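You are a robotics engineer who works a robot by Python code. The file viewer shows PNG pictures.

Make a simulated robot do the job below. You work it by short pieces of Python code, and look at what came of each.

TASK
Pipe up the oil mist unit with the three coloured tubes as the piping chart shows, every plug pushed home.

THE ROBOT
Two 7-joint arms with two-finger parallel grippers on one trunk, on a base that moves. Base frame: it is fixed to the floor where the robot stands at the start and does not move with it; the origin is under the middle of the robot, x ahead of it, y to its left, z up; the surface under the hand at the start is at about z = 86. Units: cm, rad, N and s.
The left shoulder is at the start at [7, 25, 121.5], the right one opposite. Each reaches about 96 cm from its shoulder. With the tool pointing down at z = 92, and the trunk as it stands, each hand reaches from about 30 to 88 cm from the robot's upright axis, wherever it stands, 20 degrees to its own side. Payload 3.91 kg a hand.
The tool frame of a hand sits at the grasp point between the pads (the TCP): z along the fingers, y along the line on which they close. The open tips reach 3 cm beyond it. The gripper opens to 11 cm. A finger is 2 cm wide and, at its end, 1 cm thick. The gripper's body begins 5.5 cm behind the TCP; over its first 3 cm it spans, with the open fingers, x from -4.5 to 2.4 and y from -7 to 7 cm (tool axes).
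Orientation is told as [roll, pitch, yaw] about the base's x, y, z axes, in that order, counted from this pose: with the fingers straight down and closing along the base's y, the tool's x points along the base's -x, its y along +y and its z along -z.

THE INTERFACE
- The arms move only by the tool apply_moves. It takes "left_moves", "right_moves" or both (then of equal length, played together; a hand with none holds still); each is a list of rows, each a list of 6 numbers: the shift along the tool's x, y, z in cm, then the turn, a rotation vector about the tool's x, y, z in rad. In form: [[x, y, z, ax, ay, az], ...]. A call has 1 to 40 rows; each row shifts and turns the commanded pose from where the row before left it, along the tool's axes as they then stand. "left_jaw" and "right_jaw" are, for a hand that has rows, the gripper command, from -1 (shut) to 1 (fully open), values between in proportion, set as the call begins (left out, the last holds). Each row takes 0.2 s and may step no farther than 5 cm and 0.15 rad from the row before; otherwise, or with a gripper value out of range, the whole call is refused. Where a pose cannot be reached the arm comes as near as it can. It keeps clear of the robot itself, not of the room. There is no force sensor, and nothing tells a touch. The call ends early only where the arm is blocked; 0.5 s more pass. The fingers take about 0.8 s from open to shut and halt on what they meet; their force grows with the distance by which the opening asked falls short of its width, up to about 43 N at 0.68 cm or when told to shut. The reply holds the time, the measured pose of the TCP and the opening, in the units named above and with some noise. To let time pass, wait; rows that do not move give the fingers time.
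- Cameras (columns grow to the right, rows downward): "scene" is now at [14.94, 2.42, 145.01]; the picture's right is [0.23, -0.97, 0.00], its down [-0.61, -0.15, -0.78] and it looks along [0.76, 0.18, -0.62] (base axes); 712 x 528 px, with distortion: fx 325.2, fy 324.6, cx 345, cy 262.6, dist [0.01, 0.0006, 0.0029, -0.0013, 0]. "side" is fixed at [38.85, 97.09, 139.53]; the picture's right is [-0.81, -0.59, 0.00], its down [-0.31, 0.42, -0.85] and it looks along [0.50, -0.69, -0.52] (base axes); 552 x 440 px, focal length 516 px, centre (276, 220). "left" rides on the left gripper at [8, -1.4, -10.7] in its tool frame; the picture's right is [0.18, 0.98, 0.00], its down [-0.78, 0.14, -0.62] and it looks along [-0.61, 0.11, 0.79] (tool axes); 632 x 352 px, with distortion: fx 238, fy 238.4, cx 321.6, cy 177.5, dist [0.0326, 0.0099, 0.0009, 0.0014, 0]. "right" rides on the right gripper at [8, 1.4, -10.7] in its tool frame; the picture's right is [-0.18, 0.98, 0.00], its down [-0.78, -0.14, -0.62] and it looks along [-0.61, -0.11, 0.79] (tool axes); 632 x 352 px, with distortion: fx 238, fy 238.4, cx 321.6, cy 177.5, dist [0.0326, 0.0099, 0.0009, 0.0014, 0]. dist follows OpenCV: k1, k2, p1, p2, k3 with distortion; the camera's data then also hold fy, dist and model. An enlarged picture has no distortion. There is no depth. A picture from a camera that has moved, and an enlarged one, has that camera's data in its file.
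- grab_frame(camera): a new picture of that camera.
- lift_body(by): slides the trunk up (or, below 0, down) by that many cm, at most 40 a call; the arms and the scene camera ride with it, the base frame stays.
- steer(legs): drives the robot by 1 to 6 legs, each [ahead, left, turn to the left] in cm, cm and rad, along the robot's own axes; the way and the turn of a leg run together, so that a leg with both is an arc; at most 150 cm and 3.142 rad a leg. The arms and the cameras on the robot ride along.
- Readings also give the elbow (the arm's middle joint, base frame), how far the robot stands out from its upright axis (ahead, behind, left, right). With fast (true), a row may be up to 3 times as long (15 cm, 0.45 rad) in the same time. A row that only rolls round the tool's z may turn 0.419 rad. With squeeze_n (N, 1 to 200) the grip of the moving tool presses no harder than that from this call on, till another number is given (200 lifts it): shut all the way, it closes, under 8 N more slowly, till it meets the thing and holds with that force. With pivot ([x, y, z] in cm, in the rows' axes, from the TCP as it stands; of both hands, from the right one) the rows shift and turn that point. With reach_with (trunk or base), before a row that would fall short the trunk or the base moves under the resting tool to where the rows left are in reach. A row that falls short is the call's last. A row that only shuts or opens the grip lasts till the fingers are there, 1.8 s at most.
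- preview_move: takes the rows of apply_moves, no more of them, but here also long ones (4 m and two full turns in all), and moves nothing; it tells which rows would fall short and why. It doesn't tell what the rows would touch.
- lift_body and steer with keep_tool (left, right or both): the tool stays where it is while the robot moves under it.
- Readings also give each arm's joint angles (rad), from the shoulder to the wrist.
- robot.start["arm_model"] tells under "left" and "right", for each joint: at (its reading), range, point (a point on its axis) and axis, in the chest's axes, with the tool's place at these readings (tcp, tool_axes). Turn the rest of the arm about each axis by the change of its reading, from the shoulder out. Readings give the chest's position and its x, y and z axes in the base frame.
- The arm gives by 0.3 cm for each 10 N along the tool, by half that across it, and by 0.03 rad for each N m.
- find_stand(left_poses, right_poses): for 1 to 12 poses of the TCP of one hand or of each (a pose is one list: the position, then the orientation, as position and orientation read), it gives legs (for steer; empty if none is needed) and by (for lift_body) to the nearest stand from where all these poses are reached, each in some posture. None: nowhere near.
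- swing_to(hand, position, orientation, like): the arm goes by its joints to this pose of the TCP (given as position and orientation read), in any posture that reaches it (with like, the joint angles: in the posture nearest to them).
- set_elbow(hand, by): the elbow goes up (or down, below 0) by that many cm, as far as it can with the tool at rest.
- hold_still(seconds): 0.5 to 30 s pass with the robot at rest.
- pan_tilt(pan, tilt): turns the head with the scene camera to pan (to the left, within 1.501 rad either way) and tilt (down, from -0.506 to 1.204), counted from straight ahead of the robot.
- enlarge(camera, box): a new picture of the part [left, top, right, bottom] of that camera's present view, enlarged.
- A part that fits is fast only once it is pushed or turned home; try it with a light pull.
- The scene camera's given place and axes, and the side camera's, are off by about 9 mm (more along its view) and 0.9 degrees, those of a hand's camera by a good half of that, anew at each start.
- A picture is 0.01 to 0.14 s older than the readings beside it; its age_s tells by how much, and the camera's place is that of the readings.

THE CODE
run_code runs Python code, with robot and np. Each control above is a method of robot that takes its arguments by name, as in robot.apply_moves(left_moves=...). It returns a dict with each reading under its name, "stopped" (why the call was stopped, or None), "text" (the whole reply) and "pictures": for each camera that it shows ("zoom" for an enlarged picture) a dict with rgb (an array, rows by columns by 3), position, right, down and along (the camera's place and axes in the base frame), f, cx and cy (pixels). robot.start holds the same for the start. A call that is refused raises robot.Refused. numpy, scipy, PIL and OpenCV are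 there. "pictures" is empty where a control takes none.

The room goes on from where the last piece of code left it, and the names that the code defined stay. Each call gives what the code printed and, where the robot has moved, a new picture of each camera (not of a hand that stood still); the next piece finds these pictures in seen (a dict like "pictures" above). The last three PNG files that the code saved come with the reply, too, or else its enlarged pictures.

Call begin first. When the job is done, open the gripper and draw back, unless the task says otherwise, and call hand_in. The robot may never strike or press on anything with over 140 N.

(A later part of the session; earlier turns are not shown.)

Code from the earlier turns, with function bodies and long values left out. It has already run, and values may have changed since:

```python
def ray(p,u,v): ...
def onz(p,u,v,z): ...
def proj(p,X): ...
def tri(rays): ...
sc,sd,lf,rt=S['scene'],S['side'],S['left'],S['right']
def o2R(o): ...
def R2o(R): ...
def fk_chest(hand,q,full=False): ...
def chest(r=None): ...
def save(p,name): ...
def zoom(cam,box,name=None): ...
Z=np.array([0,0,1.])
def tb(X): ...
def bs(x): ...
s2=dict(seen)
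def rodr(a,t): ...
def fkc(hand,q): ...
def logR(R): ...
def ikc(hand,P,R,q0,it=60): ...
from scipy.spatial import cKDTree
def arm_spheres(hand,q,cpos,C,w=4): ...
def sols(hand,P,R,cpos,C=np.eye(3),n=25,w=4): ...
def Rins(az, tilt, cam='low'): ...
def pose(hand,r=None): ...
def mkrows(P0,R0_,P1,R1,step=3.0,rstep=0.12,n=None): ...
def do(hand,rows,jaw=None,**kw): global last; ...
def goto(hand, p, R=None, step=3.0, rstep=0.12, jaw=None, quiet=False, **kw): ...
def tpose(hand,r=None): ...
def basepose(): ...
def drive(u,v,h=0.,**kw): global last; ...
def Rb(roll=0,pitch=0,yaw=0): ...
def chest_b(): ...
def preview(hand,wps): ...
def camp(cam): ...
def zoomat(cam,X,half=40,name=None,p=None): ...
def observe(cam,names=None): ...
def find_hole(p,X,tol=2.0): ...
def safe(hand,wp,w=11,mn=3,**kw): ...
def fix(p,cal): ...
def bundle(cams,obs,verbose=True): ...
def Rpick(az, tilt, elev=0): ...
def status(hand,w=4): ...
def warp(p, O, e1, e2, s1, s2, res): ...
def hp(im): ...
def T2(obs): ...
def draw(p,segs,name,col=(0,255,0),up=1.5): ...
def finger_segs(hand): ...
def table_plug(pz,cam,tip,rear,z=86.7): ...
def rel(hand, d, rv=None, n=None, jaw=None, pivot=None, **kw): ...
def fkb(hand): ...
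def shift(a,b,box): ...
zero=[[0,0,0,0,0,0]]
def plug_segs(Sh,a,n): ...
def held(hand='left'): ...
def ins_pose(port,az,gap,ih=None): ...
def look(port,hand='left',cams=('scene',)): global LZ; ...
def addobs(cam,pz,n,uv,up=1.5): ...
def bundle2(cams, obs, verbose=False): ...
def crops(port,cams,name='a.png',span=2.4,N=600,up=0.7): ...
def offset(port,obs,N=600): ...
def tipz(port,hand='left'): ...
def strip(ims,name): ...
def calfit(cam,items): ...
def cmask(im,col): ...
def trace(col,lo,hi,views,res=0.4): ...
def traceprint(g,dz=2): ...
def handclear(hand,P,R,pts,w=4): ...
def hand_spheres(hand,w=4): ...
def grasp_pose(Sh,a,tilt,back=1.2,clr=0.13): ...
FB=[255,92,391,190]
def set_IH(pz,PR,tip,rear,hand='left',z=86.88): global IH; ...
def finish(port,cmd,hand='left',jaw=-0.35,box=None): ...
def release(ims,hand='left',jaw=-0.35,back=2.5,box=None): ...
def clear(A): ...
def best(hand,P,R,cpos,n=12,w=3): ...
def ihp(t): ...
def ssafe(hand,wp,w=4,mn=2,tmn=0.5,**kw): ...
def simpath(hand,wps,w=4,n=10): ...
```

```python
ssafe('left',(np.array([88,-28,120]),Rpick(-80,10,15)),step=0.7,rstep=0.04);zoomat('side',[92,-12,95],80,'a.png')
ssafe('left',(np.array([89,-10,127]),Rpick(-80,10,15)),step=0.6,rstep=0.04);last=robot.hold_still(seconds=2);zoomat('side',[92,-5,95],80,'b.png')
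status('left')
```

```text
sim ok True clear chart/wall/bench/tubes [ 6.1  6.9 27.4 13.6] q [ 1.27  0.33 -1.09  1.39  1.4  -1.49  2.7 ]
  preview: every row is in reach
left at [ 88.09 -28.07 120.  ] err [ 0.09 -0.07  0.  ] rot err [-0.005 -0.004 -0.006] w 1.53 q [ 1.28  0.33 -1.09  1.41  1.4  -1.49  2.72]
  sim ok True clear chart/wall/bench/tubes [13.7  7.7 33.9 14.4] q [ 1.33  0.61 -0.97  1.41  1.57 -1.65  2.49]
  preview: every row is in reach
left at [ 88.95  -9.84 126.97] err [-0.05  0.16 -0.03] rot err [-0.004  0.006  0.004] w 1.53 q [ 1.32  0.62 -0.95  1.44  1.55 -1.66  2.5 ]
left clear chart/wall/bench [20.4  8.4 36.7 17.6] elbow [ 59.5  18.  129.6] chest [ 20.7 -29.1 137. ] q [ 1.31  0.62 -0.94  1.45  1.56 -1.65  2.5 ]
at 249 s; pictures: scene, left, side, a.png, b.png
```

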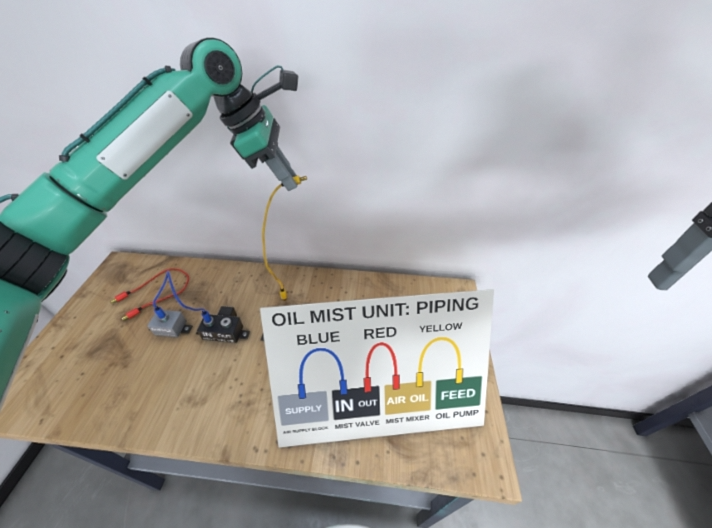

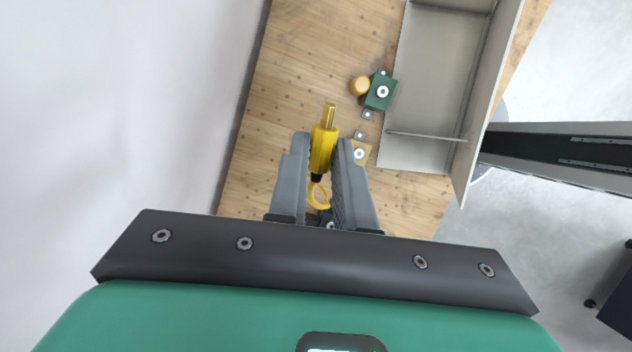

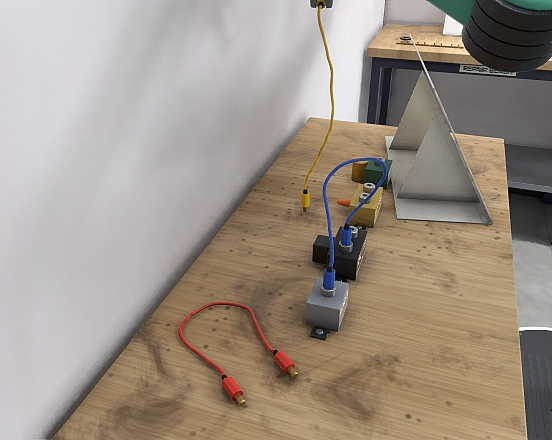

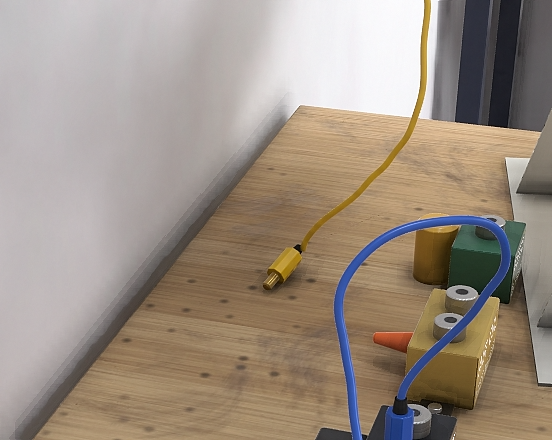

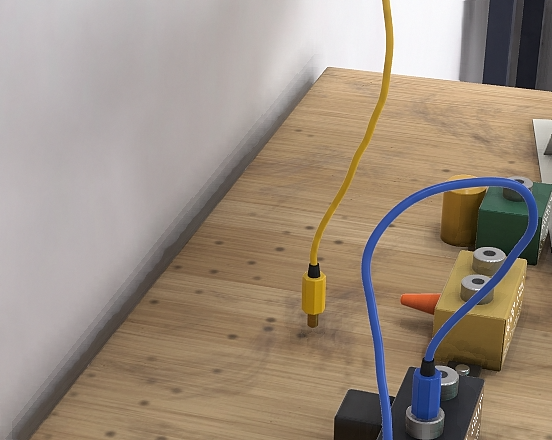

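```python
ssafe('left',(np.array([89,0,127]),Rpick(-80,10,15)),step=0.5,rstep=0.04);last=robot.hold_still(seconds=1.5)
ssafe('left',(np.array([89,-3,124.5]),Rpick(-80,10,15)),step=0.5,rstep=0.04)
ssafe('left',(np.array([89,-14,117]),Rpick(-80,10,15)),step=0.6,rstep=0.04);zoomat('side',[92,-3,92],80,'a.png')
last=robot.set_elbow(hand='left',by=6);status('left')
ssafe('left',(np.array([88,-23,103]),Rpick(-82,10,10)),step=0.6,rstep=0.04);zoomat('side',[92,-3,92],80,'b.png')
status('left')
```

```text
sim ok True clear chart/wall/bench/tubes [20.5  7.7 36.5 17.7] q [ 1.3   0.75 -0.91  1.37  1.6  -1.7   2.32]
  preview: every row is in reach
left at [ 89.13   0.   127.26] err [0.13 0.   0.26] rot err [-0.004 -0.005 -0.001] w 1.53 q [ 1.31  0.75 -0.92  1.38  1.61 -1.7   2.34]
  sim ok True clear chart/wall/bench/tubes [20.5  7.6 35.8 18.8] q [ 1.27  0.72 -0.93  1.4   1.58 -1.64  2.36]
  preview: every row is in reach
left at [ 89.05  -2.96 124.34] err [ 0.05  0.04 -0.16] rot err [-0.004 -0.005 -0.001] w 1.53 q [ 1.27  0.72 -0.93  1.42  1.58 -1.65  2.38]
  sim ok True clear chart/wall/bench/tubes [15.9  7.7 31.8 13.7] q [ 1.18  0.57 -1.01  1.43  1.46 -1.5   2.49]
  preview: every row is in reach
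left at [ 88.87 -14.18 117.04] err [-0.13 -0.18  0.04] rot err [0.004 0.002 0.009] w 1.53 q [ 1.18  0.57 -1.01  1.46  1.46 -1.5   2.5 ]
left clear chart/wall/bench [15.4  8.3 34.6 18.6] elbow [ 59.6  18.6 130.6] chest [ 20.6 -29.2 137.2] q [ 1.36  0.64 -1.31  1.46  1.64 -1.32  2.5 ]
  sim ok True clear chart/wall/bench/tubes [ 8.   7.9 20.7 12.9] q [ 1.23  0.42 -1.45  1.31  1.47 -1.18  2.54]
  preview: every row is in reach
left at [ 88.13 -22.85 102.88] err [ 0.13  0.15 -0.12] rot err [ 0.001  0.003 -0.003] w 1.53 q [ 1.24  0.43 -1.45  1.33  1.47 -1.18  2.56]
left clear chart/wall/bench [ 8.   8.9 20.9 12.9] elbow [ 62.2  10.8 125.2] chest [ 20.6 -29.3 136.9] q [ 1.24  0.43 -1.45  1.33  1.47 -1.18  2.56]
at 271 s; pictures: scene, left, side, a.png, b.png
```

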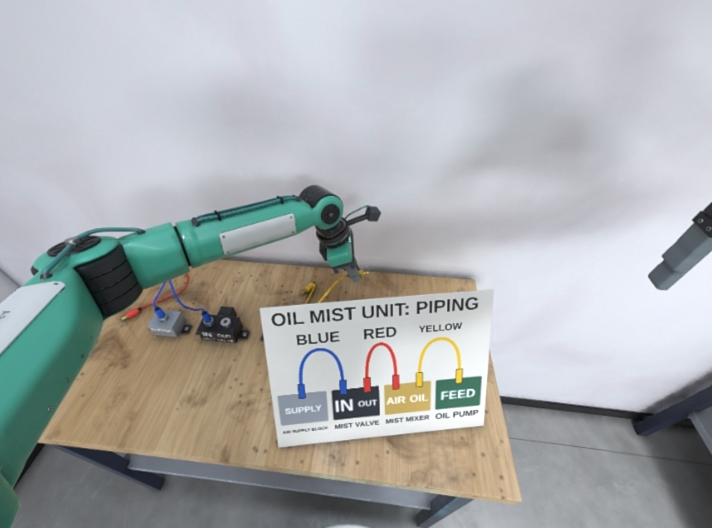

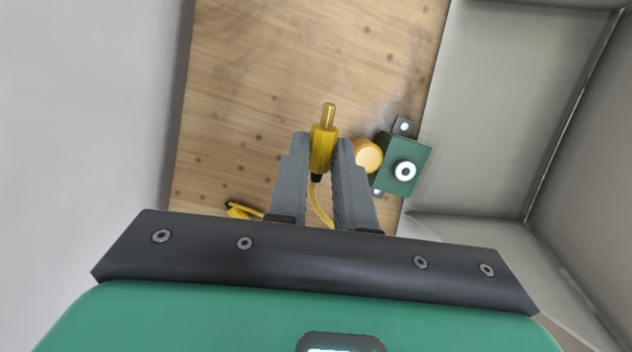

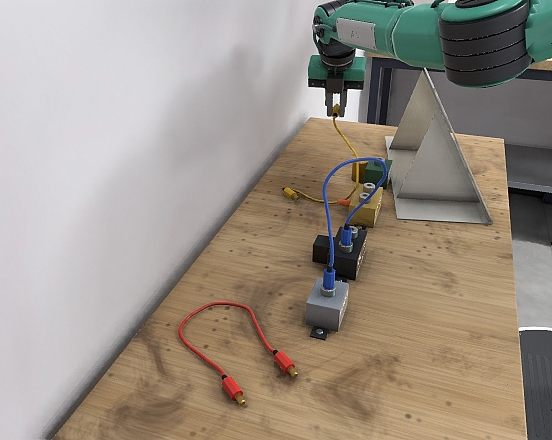

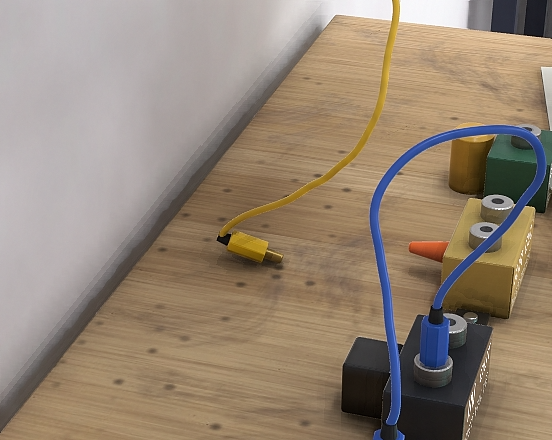

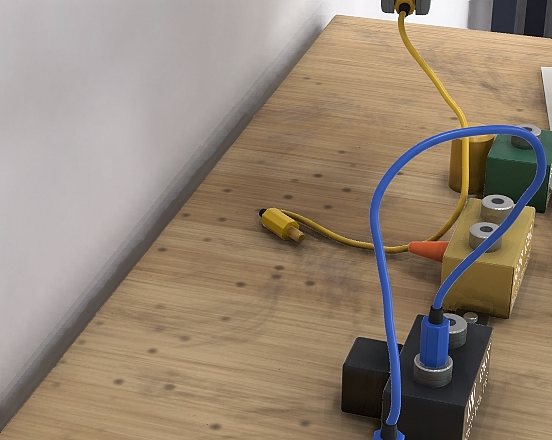

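```python
ssafe('left',(np.array([87,-27,118]),Rpick(-85,10,15)),step=0.7,rstep=0.04);zoomat('side',[92,-12,92],80,'a.png')
status('left')
for v in (-28,-32,-35):
    print(v,best('left',np.array([88,v,89.6]),Rpick(-85,10),[20.6,-29.2,137]),best('left',np.array([88,v,89.6]),Rpick(-85,10),[20.6,-29.2,132]))
```

```text
sim ok True clear chart/wall/bench/tubes [ 8.8  8.5 22.  13.2] q [ 1.4   0.41 -1.35  1.41  1.61 -1.32  2.61]
  preview: every row is in reach
left at [ 86.92 -27.21 118.1 ] err [-0.08 -0.21  0.1 ] rot err [-0.007 -0.005 -0.004] w 1.53 q [ 1.41  0.41 -1.35  1.44  1.6  -1.32  2.64]
left clear chart/wall/bench [11.  10.  35.7 17.7] elbow [ 64.1  10.7 131.3] chest [ 20.6 -29.2 136.8] q [ 1.41  0.41 -1.35  1.44  1.6  -1.32  2.64]
-28 [(0.26, [4.8, 8.2, 8.1, 21.7], [1.44, 0.05, -2.3, 0.96, -1.06, 0.77, -0.75])] [(0.32, [4.6, 8.2, 8.1, 19.2], [1.52, 0.1, -2.24, 1.07, -1.12, 0.82, -0.68])]
-32 [(0.19, [4.0, 8.2, 8.1, 24.4], [1.44, -0.07, -2.38, 0.88, -0.93, 0.76, -0.76])] [(0.28, [3.9, 8.2, 8.1, 21.4], [1.52, -0.0, -2.28, 1.0, -1.05, 0.82, -0.67])]
-35 [(0.29, [2.9, 8.3, 8.1, 24.2], [1.39, -0.1, -2.28, 0.8, -1.04, 0.83, -0.73])] [(0.26, [3.2, 8.2, 8.1, 23.1], [1.51, -0.08, -2.31, 0.93, -0.99, 0.83, -0.68])]
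at 276 s; pictures: scene, left, side, a.png
```

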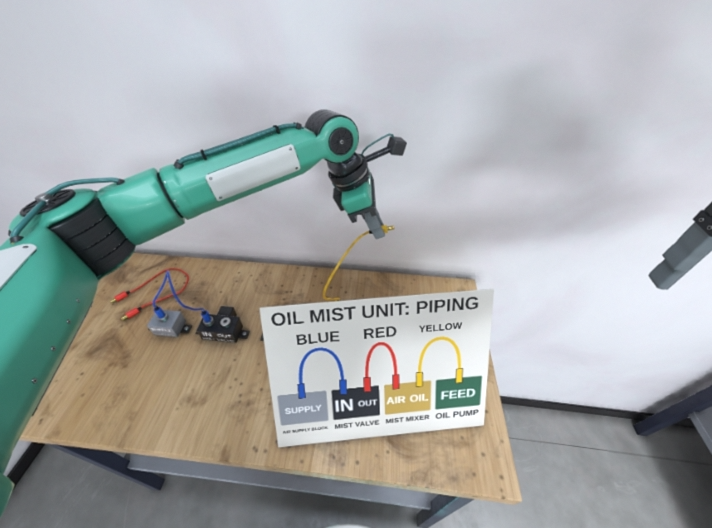

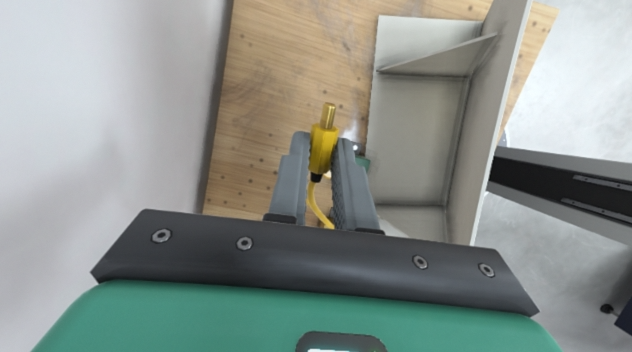

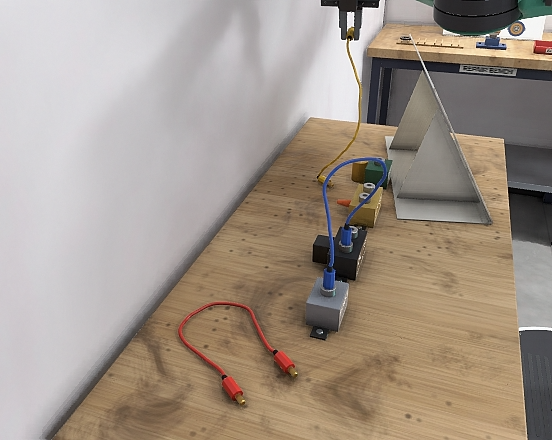

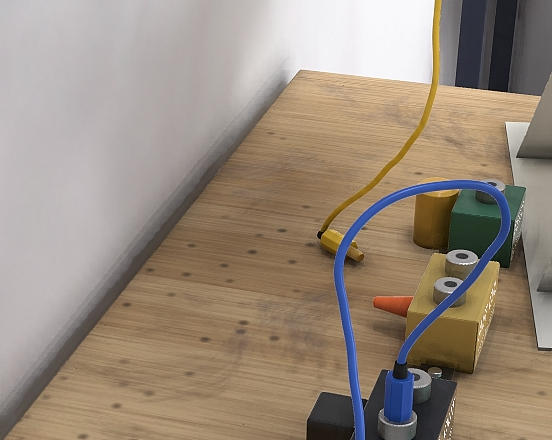

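```python
Rr=Rpick(-90,10,15)
ssafe('left',(np.array([89,-32,127]),Rr),step=0.6,rstep=0.04)
ssafe('left',(np.array([90,-40,127]),Rr),step=0.4,rstep=0.04);last=robot.hold_still(seconds=3);zoomat('side',[92,-28,92],70,'a.png')
ssafe('left',(np.array([90,-37,125]),Rr),step=0.5,rstep=0.04)
ssafe('left',(np.array([88,-26,120]),Rr),step=0.6,rstep=0.04);zoomat('side',[92,-22,92],70,'b.png')
ssafe('left',(np.array([86.5,-17,110]),Rr),step=0.6,rstep=0.04);zoomat('side',[92,-15,92],70,'c.png')
```

```text
sim ok True clear chart/wall/bench/tubes [11.8  7.2 36.2 18. ] q [ 1.53  0.25 -1.3   1.22  1.7  -1.45  2.52]
  preview: every row is in reach
left at [ 88.93 -31.93 127.09] err [-0.07  0.07  0.09] rot err [0.    0.001 0.001] w 1.53 q [ 1.55  0.26 -1.31  1.24  1.71 -1.44  2.54]
  sim ok True clear chart/wall/bench/tubes [16.4  6.2 43.2 23.3] q [ 1.57  0.06 -1.33  1.02  1.69 -1.42  2.52]
  preview: every row is in reach
left at [ 89.91 -39.91 126.97] err [-0.09  0.09 -0.03] rot err [-0.     0.003  0.001] w 1.53 q [ 1.56  0.06 -1.31  1.05  1.68 -1.43  2.54]
  sim ok True clear chart/wall/bench/tubes [15.5  6.2 42.2 24. ] q [ 1.52  0.13 -1.31  1.1   1.67 -1.41  2.51]
  preview: every row is in reach
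left at [ 89.96 -37.18 125.12] err [-0.04 -0.18  0.12] rot err [0.001 0.004 0.001] w 1.53 q [ 1.52  0.13 -1.32  1.12  1.67 -1.41  2.53]
  sim ok True clear chart/wall/bench/tubes [13.2  6.5 37.2 18.3] q [ 1.42  0.4  -1.32  1.35  1.66 -1.38  2.48]
  preview: every row is in reach
left at [ 88.21 -25.72 119.76] err [ 0.21  0.28 -0.24] rot err [ 0.004 -0.006  0.004] w 1.53 q [ 1.42  0.41 -1.32  1.36  1.66 -1.38  2.48]
  sim ok True clear chart/wall/bench/tubes [11.3  8.1 27.2 14.4] q [ 1.27  0.59 -1.34  1.44  1.62 -1.28  2.34]
  preview: every row is in reach
left at [ 86.47 -17.04 110.07] err [-0.03 -0.04  0.07] rot err [0.002 0.    0.003] w 1.53 q [ 1.27  0.6  -1.34  1.46  1.62 -1.28  2.36]
at 302 s; pictures: scene, left, side, a.png, b.png, c.png
```

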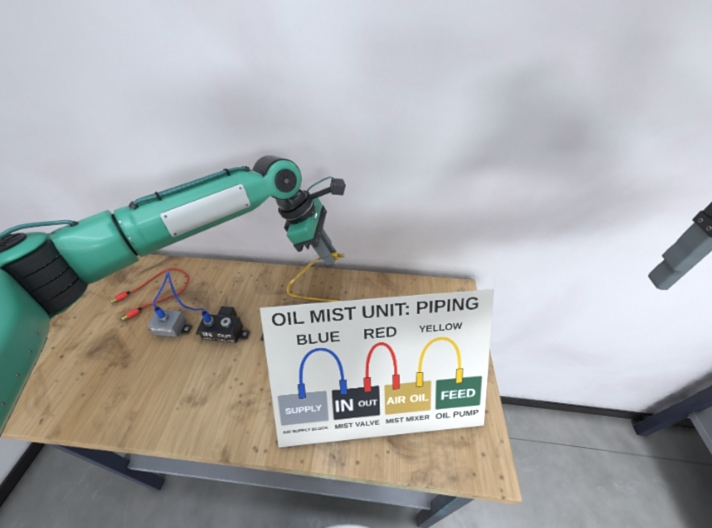

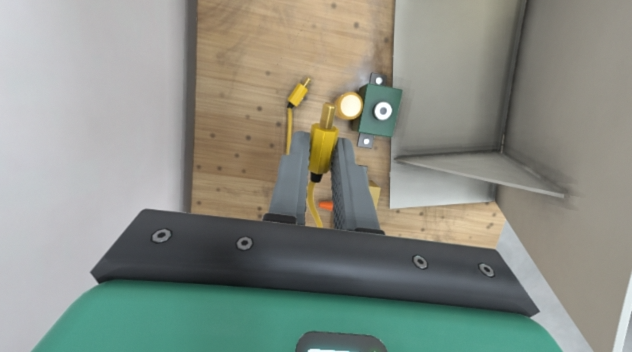

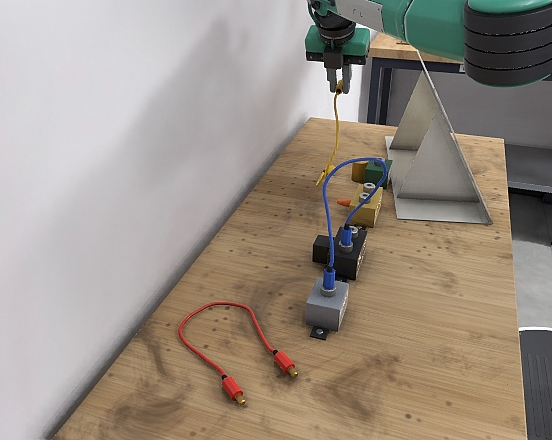

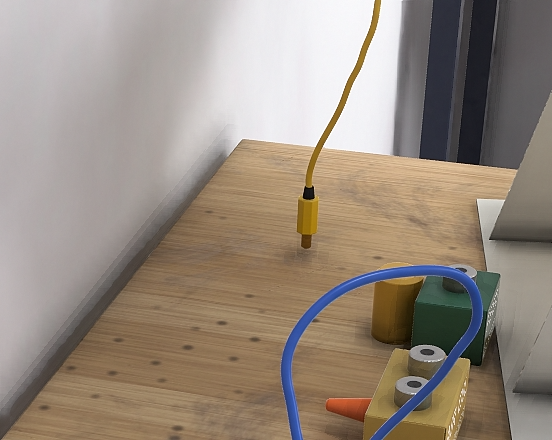

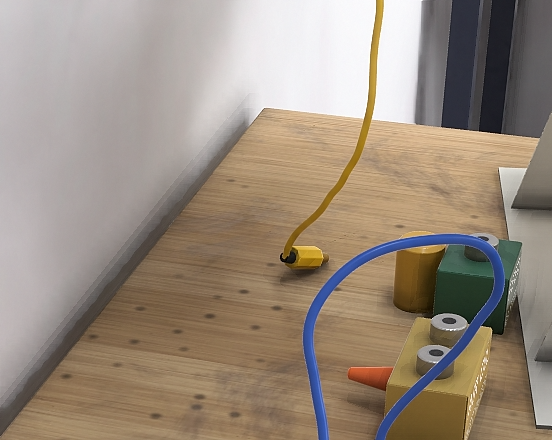

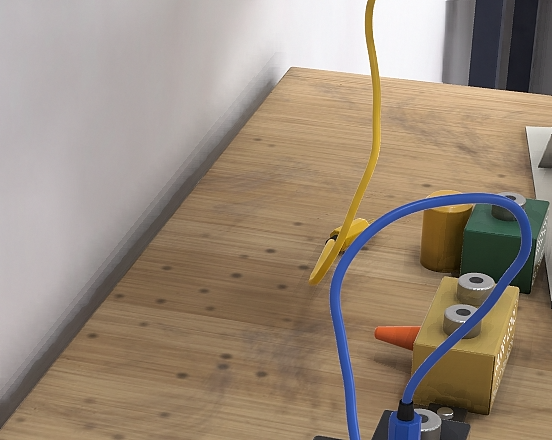

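```python
ssafe('left',(np.array([87.5,-13,98]),Rpick(-92,10,5)),step=0.6,rstep=0.04);zoomat('side',[92,-10,90],70,'a.png')
status('left')
ssafe('left',(np.array([88,-12,90.5]),Rpick(-92,10,0)),step=0.6,rstep=0.04);zoomat('side',[92,-10,90],70,'b.png')
status('left')
```

```text
sim ok True clear chart/wall/bench/tubes [ 9.3  8.6 16.1  9.1] q [ 1.18  0.54 -1.46  1.28  1.49 -1.22  2.22]
  preview: every row is in reach
left at [ 87.48 -12.93  97.94] err [-0.02  0.07 -0.06] rot err [ 0.004  0.001 -0.006] w 1.53 q [ 1.19  0.55 -1.47  1.3   1.49 -1.21  2.24]
left clear chart/wall/bench [ 9.2  9.  16.3  9.2] elbow [ 59.7  15.4 123.8] chest [ 20.7 -29.1 136.8] q [ 1.19  0.55 -1.47  1.3   1.49 -1.21  2.24]
  sim ok True clear chart/wall/bench/tubes [7.1 8.1 9.  6.5] q [ 1.12  0.47 -1.53  1.13  1.42 -1.15  2.18]
  preview: every row is in reach
left at [ 87.99 -12.08  90.61] err [-0.01 -0.08  0.11] rot err [-0.001  0.002  0.004] w 1.53 q [ 1.13  0.48 -1.54  1.15  1.42 -1.15  2.19]
left clear chart/wall/bench [7.  8.4 9.3 6.7] elbow [ 60.   12.5 121.3] chest [ 20.7 -29.1 137. ] q [ 1.13  0.48 -1.54  1.15  1.42 -1.15  2.19]
at 310 s; pictures: scene, left, side, a.png, b.png
```

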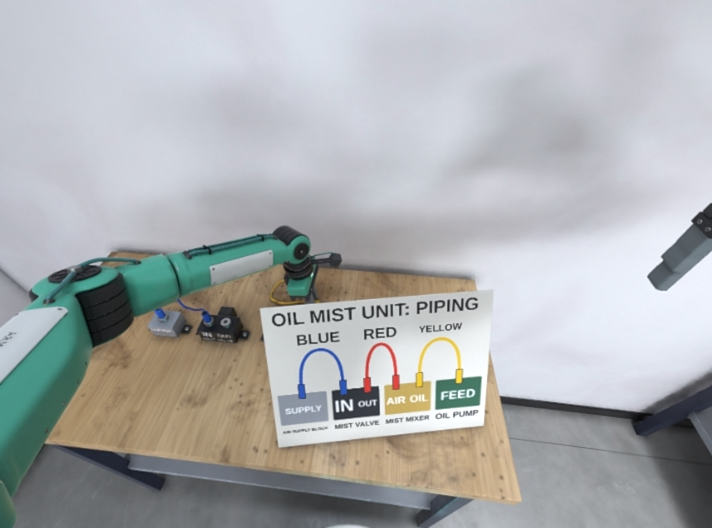

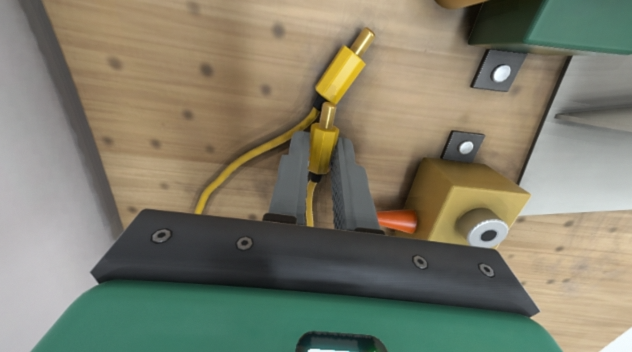

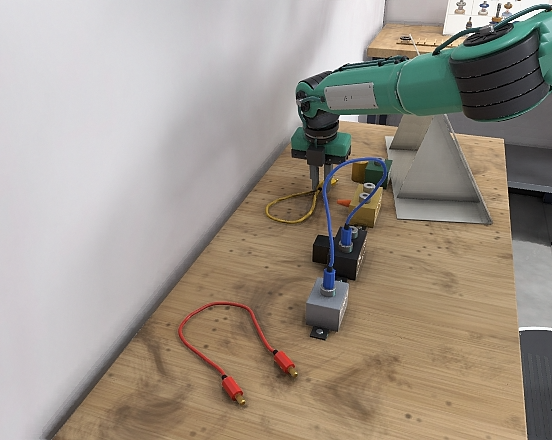

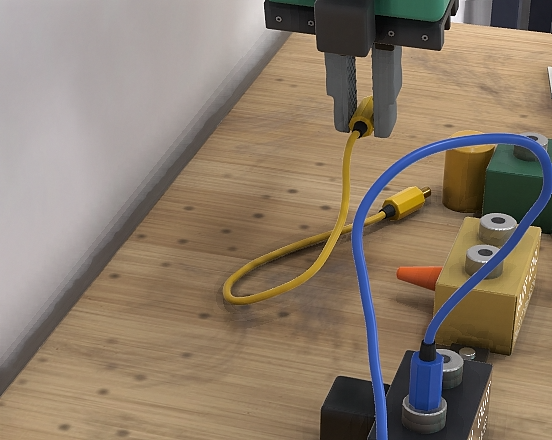

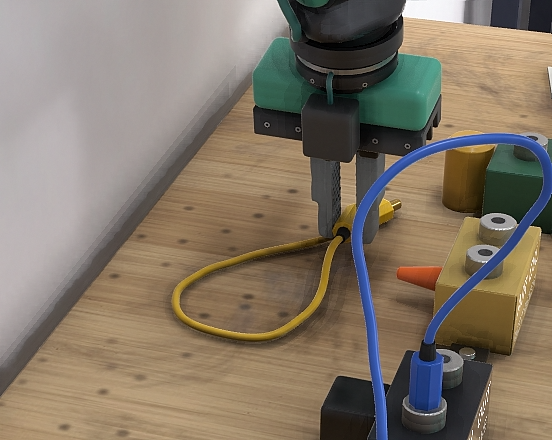

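```python
ssafe('left',(np.array([88.2,-4.5,90.2]),Rpick(-95,10,0)),step=0.6,rstep=0.04)
goto('left',np.array([88.2,-4.5,89.35]),Rpick(-95,10,0),step=0.4)
do('left',zero*4,jaw=-0.35)
rel('left',[0,0,5])
ssafe('left',(np.array([89,-14,99]),Rpick(-105,25,0)),step=1.5)
zoomat('side',[92,-10,90],70,'b.png')
```

```text
sim ok True clear chart/wall/bench/tubes [7.5 7.8 8.7 3.4] q [ 1.11  0.57 -1.52  1.1   1.47 -1.15  1.99]
  preview: every row is in reach
left at [88.2  -4.42 90.19] err [-0.    0.08 -0.01] rot err [-0.    -0.005  0.002] w 1.53 q [ 1.1   0.57 -1.49  1.12  1.45 -1.17  2.  ]
left at [88.16 -4.59 89.29] err [-0.04 -0.09 -0.06] rot err [-0.007 -0.     0.003] w 1.53 q [ 1.09  0.56 -1.5   1.11  1.44 -1.15  1.99]
  sim ok True clear chart/wall/bench/tubes [10.8  5.7 13.2  6.1] q [ 1.16  0.49 -1.39  1.13  1.68 -1.27  1.83]
  preview: every row is in reach
left at [ 88.9  -14.12  98.96] err [-0.1  -0.12 -0.04] rot err [-0.002  0.002  0.006] w 3.5 q [ 1.16  0.5  -1.38  1.15  1.67 -1.27  1.84]
at 319 s; pictures: scene, left, side, b.png
```

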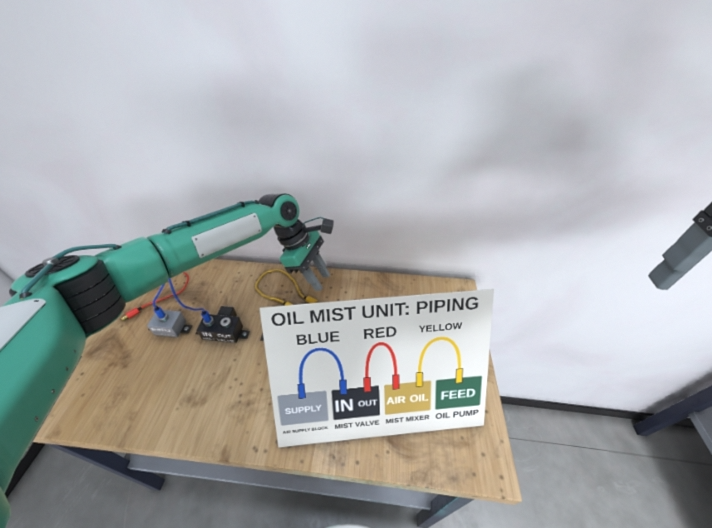

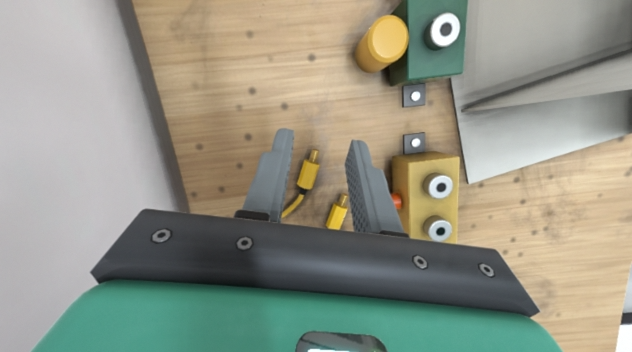

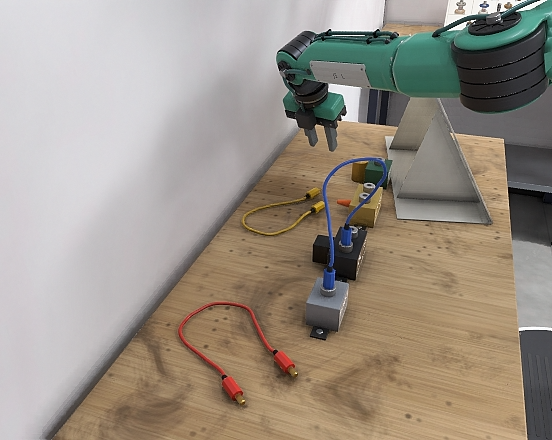

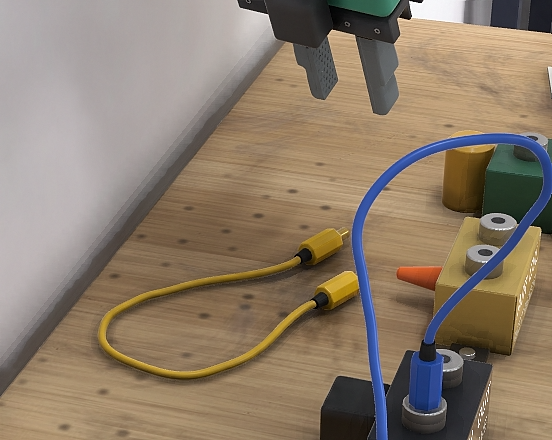

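```python
Sh,a=table_plug(seen['left'],'left',(315,151),(302,195),86.88)
for t in (35,40):
    G,RG=grasp_pose(Sh,a,t);print(t,G)
    simpath('left',[(G+Z*3.5,RG),(G,RG)])
    for zc in (131,137): print(zc,best('left',G,RG,[20.7,-29.1,zc],n=16))
```

```text
length 5.04 shoulder [ 89.16 -12.54  86.88] az -112.7
35 [90.267 -9.901 89.211]
  sim ok True clear chart/wall/bench/tubes [10.7  2.9  8.8  4.1] q [ 1.08  0.39 -1.3   0.72  1.84 -1.38  1.34]
  sim ok True clear chart/wall/bench/tubes [9.  2.9 5.3 3.7] q [ 1.05  0.33 -1.3   0.59  1.84 -1.36  1.25]
131 [(0.72, [12.0, 2.9, 5.3, 1.7], [1.2, 0.45, -1.59, 0.81, 2.09, -1.29, 1.35])]
137 [(0.45, [6.8, 3.0, 5.3, 3.1], [0.88, 0.23, -0.61, 0.6, 1.2, -1.56, 1.24])]
40 [90.345 -9.716 89.121]
  sim ok True clear chart/wall/bench/tubes [10.5  2.4  8.2  3.7] q [ 1.07  0.36 -1.27  0.63  1.9  -1.43  1.26]
  sim ok True clear chart/wall/bench/tubes [8.3 2.3 4.7 3.6] q [ 1.05  0.28 -1.27  0.45  1.9  -1.43  1.15]
131 [(0.26, [7.6, 2.4, 4.7, 0.7], [0.86, 0.21, -0.36, 0.73, -2.07, 1.75, -1.85])]
137 [(0.43, [7.2, 2.3, 4.7, 3.4], [0.96, 0.24, -0.82, 0.47, 1.48, -1.52, 1.17])]
at 319 s; pictures: none, as the robot has not moved
```

```python
last=robot.lift_body(by=-3);status('left')
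G,RG=grasp_pose(Sh,a,35)
ssafe('left',(G+Z*3.3,RG),step=1.5,jaw=-0.35);status('left')
Pz=zoomat('left',Sh-a,45,'a.png')
```

```text
left clear chart/wall/bench [ 9.7  6.2 13.6  6.4] elbow [ 60.2  13.8 120. ] chest [ 20.6 -29.1 133.8] q [ 1.17  0.5  -1.39  1.15  1.68 -1.26  1.84]
  sim ok True clear chart/wall/bench/tubes [10.   2.8  8.6  2.8] q [ 1.11  0.43 -1.31  0.8   1.85 -1.39  1.39]
  preview: every row is in reach
left at [90.28 -9.84 92.37] err [ 0.01  0.06 -0.14] rot err [ 0.008  0.003 -0.   ] w 3.5 q [ 1.1   0.44 -1.3   0.84  1.84 -1.39  1.41]
left clear chart/wall/bench [11.7  3.1  8.9  2.6] elbow [ 60.1  11.6 117.8] chest [ 20.7 -29.2 133.9] q [ 1.1   0.44 -1.3   0.84  1.84 -1.39  1.41]
at 321 s; pictures: scene, right, left, side, a.png
```

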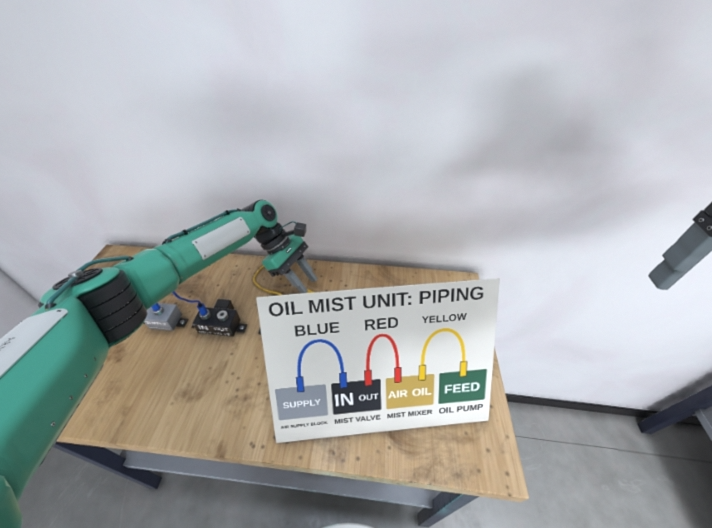

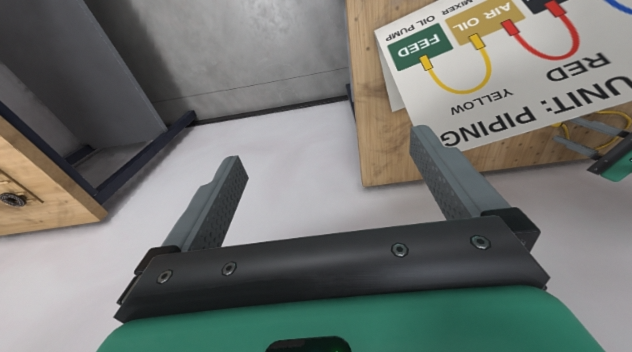

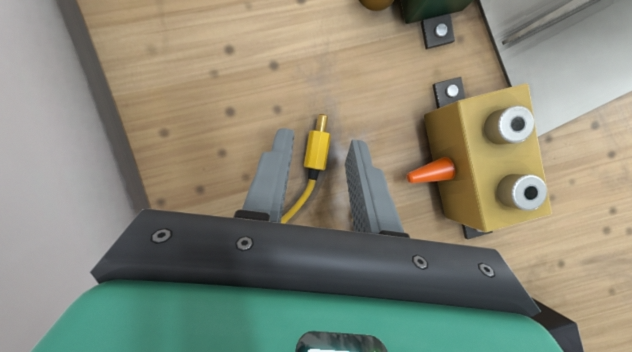

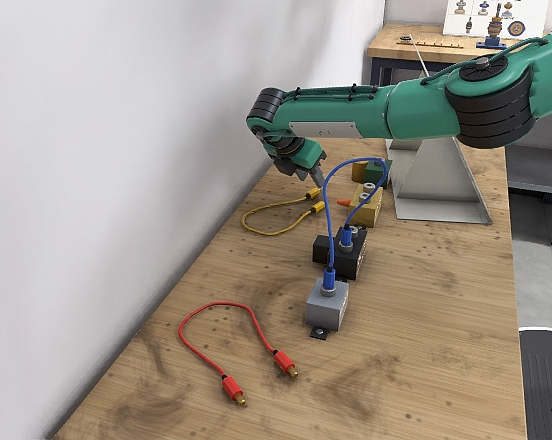

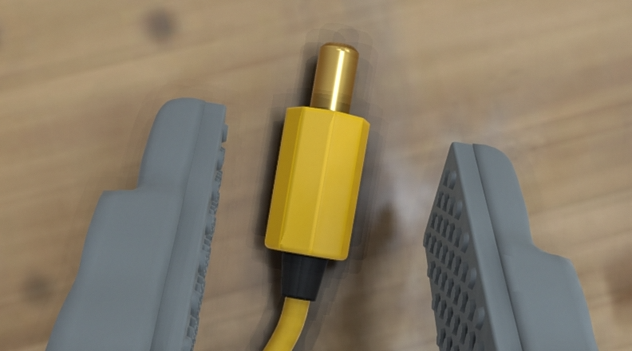

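```python
Sh,a=table_plug(Pz,'left',(340,44),(298,298),86.88)
G,RG=grasp_pose(Sh,a,35,back=1.15,clr=0.08)
goto('left',G,RG,step=0.8);status('left')
do('left',zero*2,jaw=-0.55);do('left',zero*4,jaw=-1);print(last['left_width'],tpose('left')[0].round(2))
B0=zoom('left',FB,'a.png');PB0=tpose('left')
rel('left',[-0.5,0,5]);print(last['left_width'])
B1=zoom('left',FB,'b.png')
```

```text
length 5.12 shoulder [ 89.02 -12.66  86.88] az -113.8
left at [ 90.3  -10.15  89.3 ] err [ 0.14 -0.06  0.14] rot err [-0.001 -0.003  0.   ] w 3.5 q [ 1.07  0.39 -1.3   0.73  1.82 -1.38  1.33]
left clear chart/wall/bench [10.2  3.   5.7  2.3] elbow [ 60.2   9.7 116.2] chest [ 20.7 -29.3 133.9] q [ 1.07  0.39 -1.3   0.73  1.82 -1.38  1.33]
1.55 [ 90.15 -10.13  89.04]
1.55
at 326 s; pictures: scene, left, side, a.png, b.png
```

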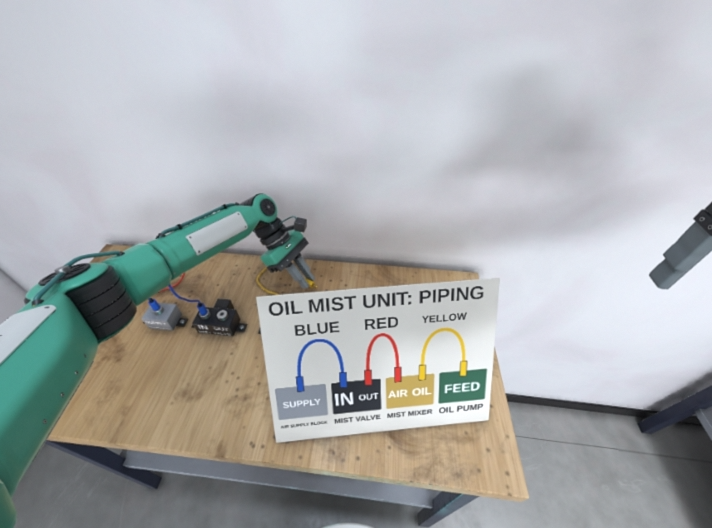

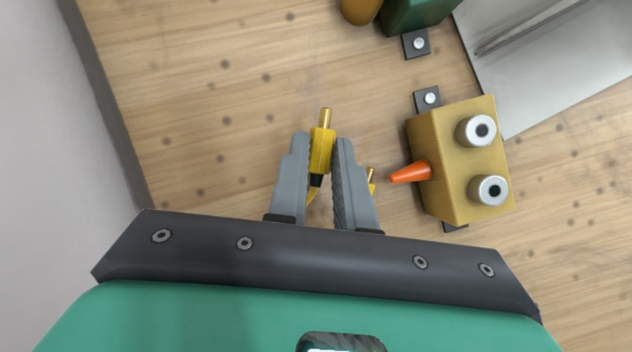

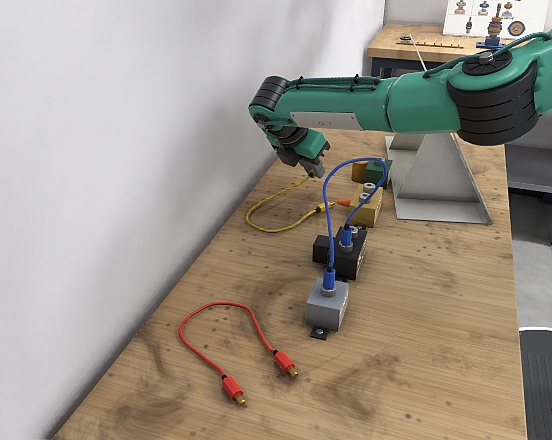

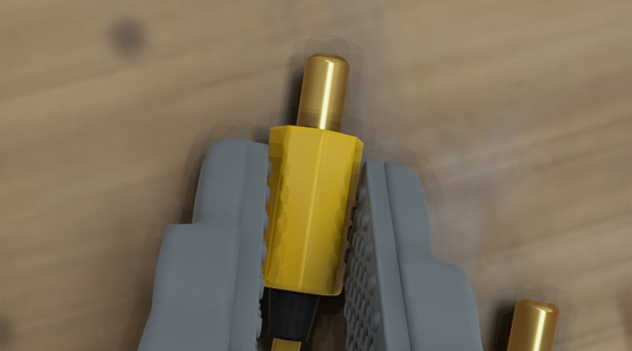

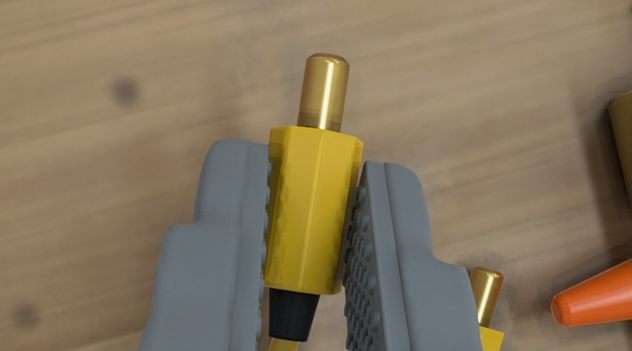

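```python
set_IH(B0,PB0,(329,55),(288,339))
for az in (140,150):
    wps=[(np.array([86,-8,101]),Rpick(-140,35,-20)),(np.array([83,-6,102]),Rpick(180,35,-50)),(np.array([78,-7,101]),Rpick(az+5,35,-80)),ins_pose('OIL',az,2.0),ins_pose('OIL',az,-1.4)]
    print(az);simpath('left',wps,2);preview('left',wps[:4])
```

```text
len 5.14 tip [2.16 0.06 4.15] axis [ 0.819 -0.004  0.574]
140
  sim ok True clear chart/wall/bench/tubes [11.2  3.2 11.1  3.7] q [ 1.28  0.59 -1.45  1.27  1.61 -1.51  1.35]
  sim ok True clear chart/wall/bench/tubes [ 1.7  7.8 19.4  9.8] q [ 1.32  0.79 -1.57  1.74  1.14 -1.27  1.01]
  sim ok True clear chart/wall/bench/tubes [ 1.7 17.4 14.6  6.4] q [ 1.15  1.05 -1.61  2.01  0.71 -0.61  0.7 ]
  sim ok True clear chart/wall/bench/tubes [ 1.4 21.6  8.9  5.6] q [ 0.93  1.07 -1.51  2.    0.38 -0.4   0.82]
  sim ok True clear chart/wall/bench/tubes [ 0.7 23.3  5.5  5.1] q [ 0.85  1.03 -1.48  1.93  0.3  -0.36  0.85]
  preview: every row is in reach
150
  sim ok True clear chart/wall/bench/tubes [11.2  3.2 11.1  3.7] q [ 1.28  0.59 -1.45  1.27  1.61 -1.51  1.35]
  sim ok True clear chart/wall/bench/tubes [ 1.7  7.8 19.4  9.8] q [ 1.32  0.79 -1.57  1.74  1.14 -1.27  1.01]
  sim ok True clear chart/wall/bench/tubes [ 1.6 17.4 14.6  6.8] q [ 1.13  1.03 -1.6   2.05  0.52 -0.76  0.98]
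  sim ok True clear chart/wall/bench/tubes [-0.2 21.8  8.9  6.5] q [ 0.92  1.04 -1.52  2.05  0.13 -0.59  1.15]
  sim ok True clear chart/wall/bench/tubes [-0.5 23.6  5.5  6.9] q [ 0.84  1.   -1.51  1.99  0.04 -0.56  1.19]
  preview: every row is in reach
at 326 s; pictures: scene, side
```

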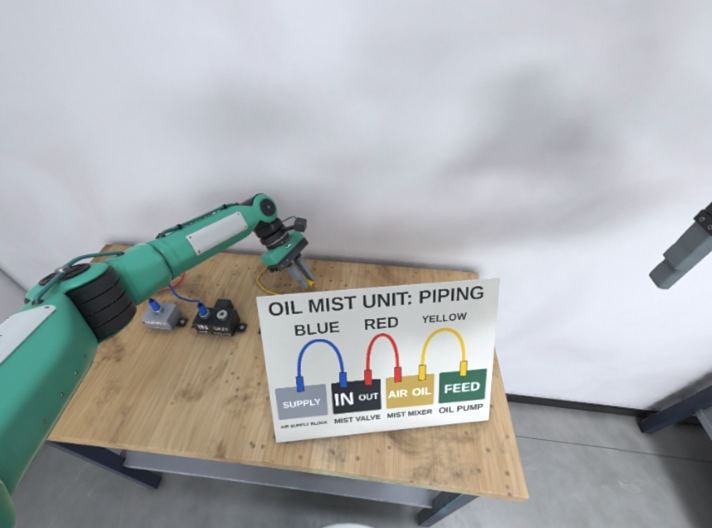

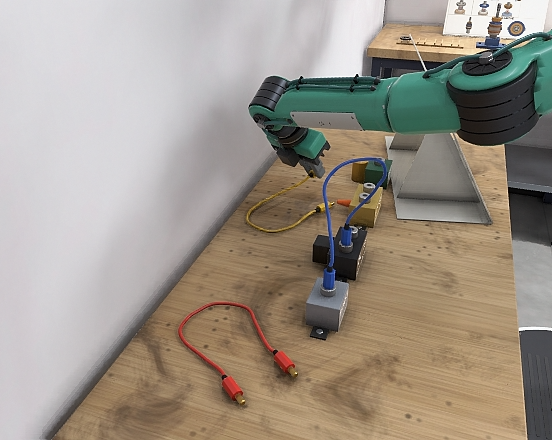

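```python
pl=fix(camp('left'),'left');psd=fix(seen['side'],'side');psc=fix(seen['scene'],'scene')
print('rib foot',tb(onz(pl,477,53,86.4)).round(1),'base corner',tb(onz(pl,505,140,86.3)).round(1),'side',tb(onz(psd,397,198,86.4)).round(1),tb(onz(psd,397,219,86.3)).round(1),'rib front',tb(onz(psd,479,200,86.4)).round(1),'FL',tb(onz(psd,492,222,86.3)).round(1))
print('TL',T2([(seen['scene'],'scene',(257,296)),(s2['scene'],'scene',(370,271)),(s2['left'],'left',(119,152)),(lf,'left',(12,233)),(s2['side'],'side',(452,131))]))
print('TR',T2([(seen['scene'],'scene',(499,278)),(s2['scene'],'scene',(540,243)),(s2['side'],'side',(410,35))]))
print('rib2 foot',tb(onz(fix(sd,'side'),391,149,86.4)).round(1),'BR',tb(onz(fix(sd,'side'),386,137,86.3)).round(1))
```

```text
rib foot [ 72.4 -16.2  86.4] base corner [71.2 -7.9 86.3] side [ 72.5 -16.1  86.4] [71.4 -7.7 86.3] rib front [ 56.3 -20.5  86.4] FL [ 53.8 -12.4  86.3]
TL (array([ 67.8 ,  -8.02, 110.99]), [1.15, 1.95, 1.76, 1.65, 6.35])
TR (array([ 76.99, -50.05, 112.34]), [0.36, 0.51, 0.19])
rib2 foot [ 77.4 -41.   86.4] BR [ 79.9 -48.7  86.3]
at 326 s; pictures: none, as the robot has not moved
```

```python
cTL=np.array([68.2,-8.5,112.6]);cTR=np.array([77.1,-50.2,112.6]);cFL=np.array([53.6,-11.6,86]);cFR=np.array([62.3,-53.2,86]);cBL=np.array([71.3,-7.8,86.2]);cBR=np.array([80,-49.2,86.2])
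chartpts=[]
for s in np.linspace(0,1,44):
    a_=cTL+(cTR-cTL)*s;b=cFL+(cFR-cFL)*s;c=cBL+(cBR-cBL)*s
    for t in np.linspace(0,1,32): chartpts.append(a_+(b-a_)*t)
    for t in np.linspace(0,1,12): chartpts.append(b+(c-b)*t)
for s in (0.2,0.8):
    a_=cTL+(cTR-cTL)*s;b=cFL+(cFR-cFL)*s;c=cBL+(cBR-cBL)*s;top=a_+(b-a_)*0.2
    for t in np.linspace(0,1,24):
        for k in np.linspace(0,1,12): chartpts.append(top*(1-t)+(c*(1-k)+b*k)*t)
chartT=cKDTree(np.array(chartpts))
draw(psd,[[cTL,cTR,cFR,cFL,cTL],[cFL,cBL,cBR,cFR],[cBL+(cBR-cBL)*0.2,(cTL+(cTR-cTL)*0.2)*0.8+(cFL+(cFR-cFL)*0.2)*0.2]],'a.png',up=2)
draw(psc,[[cTL,cTR,cFR,cFL,cTL]],'b.png',up=1.5)
for az in (135,145):
    wps=[(np.array([87,-6,101]),Rpick(-140,35,-20)),(np.array([85,-3,102]),Rpick(170,35,-50)),(np.array([79,-6,101]),Rpick(az,35,-80)),ins_pose('OIL',az,2.0),ins_pose('OIL',az,-1.4)]
    print(az);simpath('left',wps,2)
```

```text
135
  sim ok True clear chart/wall/bench/tubes [11.5  3.1 11.1  3.7] q [ 1.28  0.6  -1.45  1.22  1.61 -1.52  1.29]
  sim ok True clear chart/wall/bench/tubes [ 5.2  6.8 19.4  9.3] q [ 1.3   0.82 -1.54  1.66  1.2  -1.22  0.71]
  sim ok True clear chart/wall/bench/tubes [ 4.6 15.5 14.6  4.4] q [ 1.13  1.07 -1.56  1.92  1.09 -0.52  0.21]
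  sim ok True clear chart/wall/bench/tubes [ 3.  20.7  8.9  4.6] q [ 0.87  1.07 -1.43  1.97  0.69 -0.34  0.46]
  sim ok True clear chart/wall/bench/tubes [ 3.2 23.1  5.5  3.2] q [ 0.8   1.03 -1.41  1.9   0.62 -0.3   0.47]
145
  sim ok True clear chart/wall/bench/tubes [11.5  3.1 11.1  3.7] q [ 1.28  0.6  -1.45  1.22  1.61 -1.52  1.29]
  sim ok True clear chart/wall/bench/tubes [ 5.2  6.8 19.4  9.3] q [ 1.3   0.82 -1.54  1.66  1.2  -1.22  0.71]
  sim ok True clear chart/wall/bench/tubes [ 4.  15.5 14.6  5.8] q [ 1.1   1.06 -1.54  1.98  0.78 -0.61  0.61]
  sim ok True clear chart/wall/bench/tubes [ 2.1 20.7  8.9  5.5] q [ 0.81  1.05 -1.38  2.03  0.3  -0.5   0.89]
  sim ok True clear chart/wall/bench/tubes [ 2.3 23.4  5.5  6.3] q [ 0.74  1.01 -1.37  1.96  0.22 -0.46  0.92]
at 326 s; pictures: a.png, b.png
```

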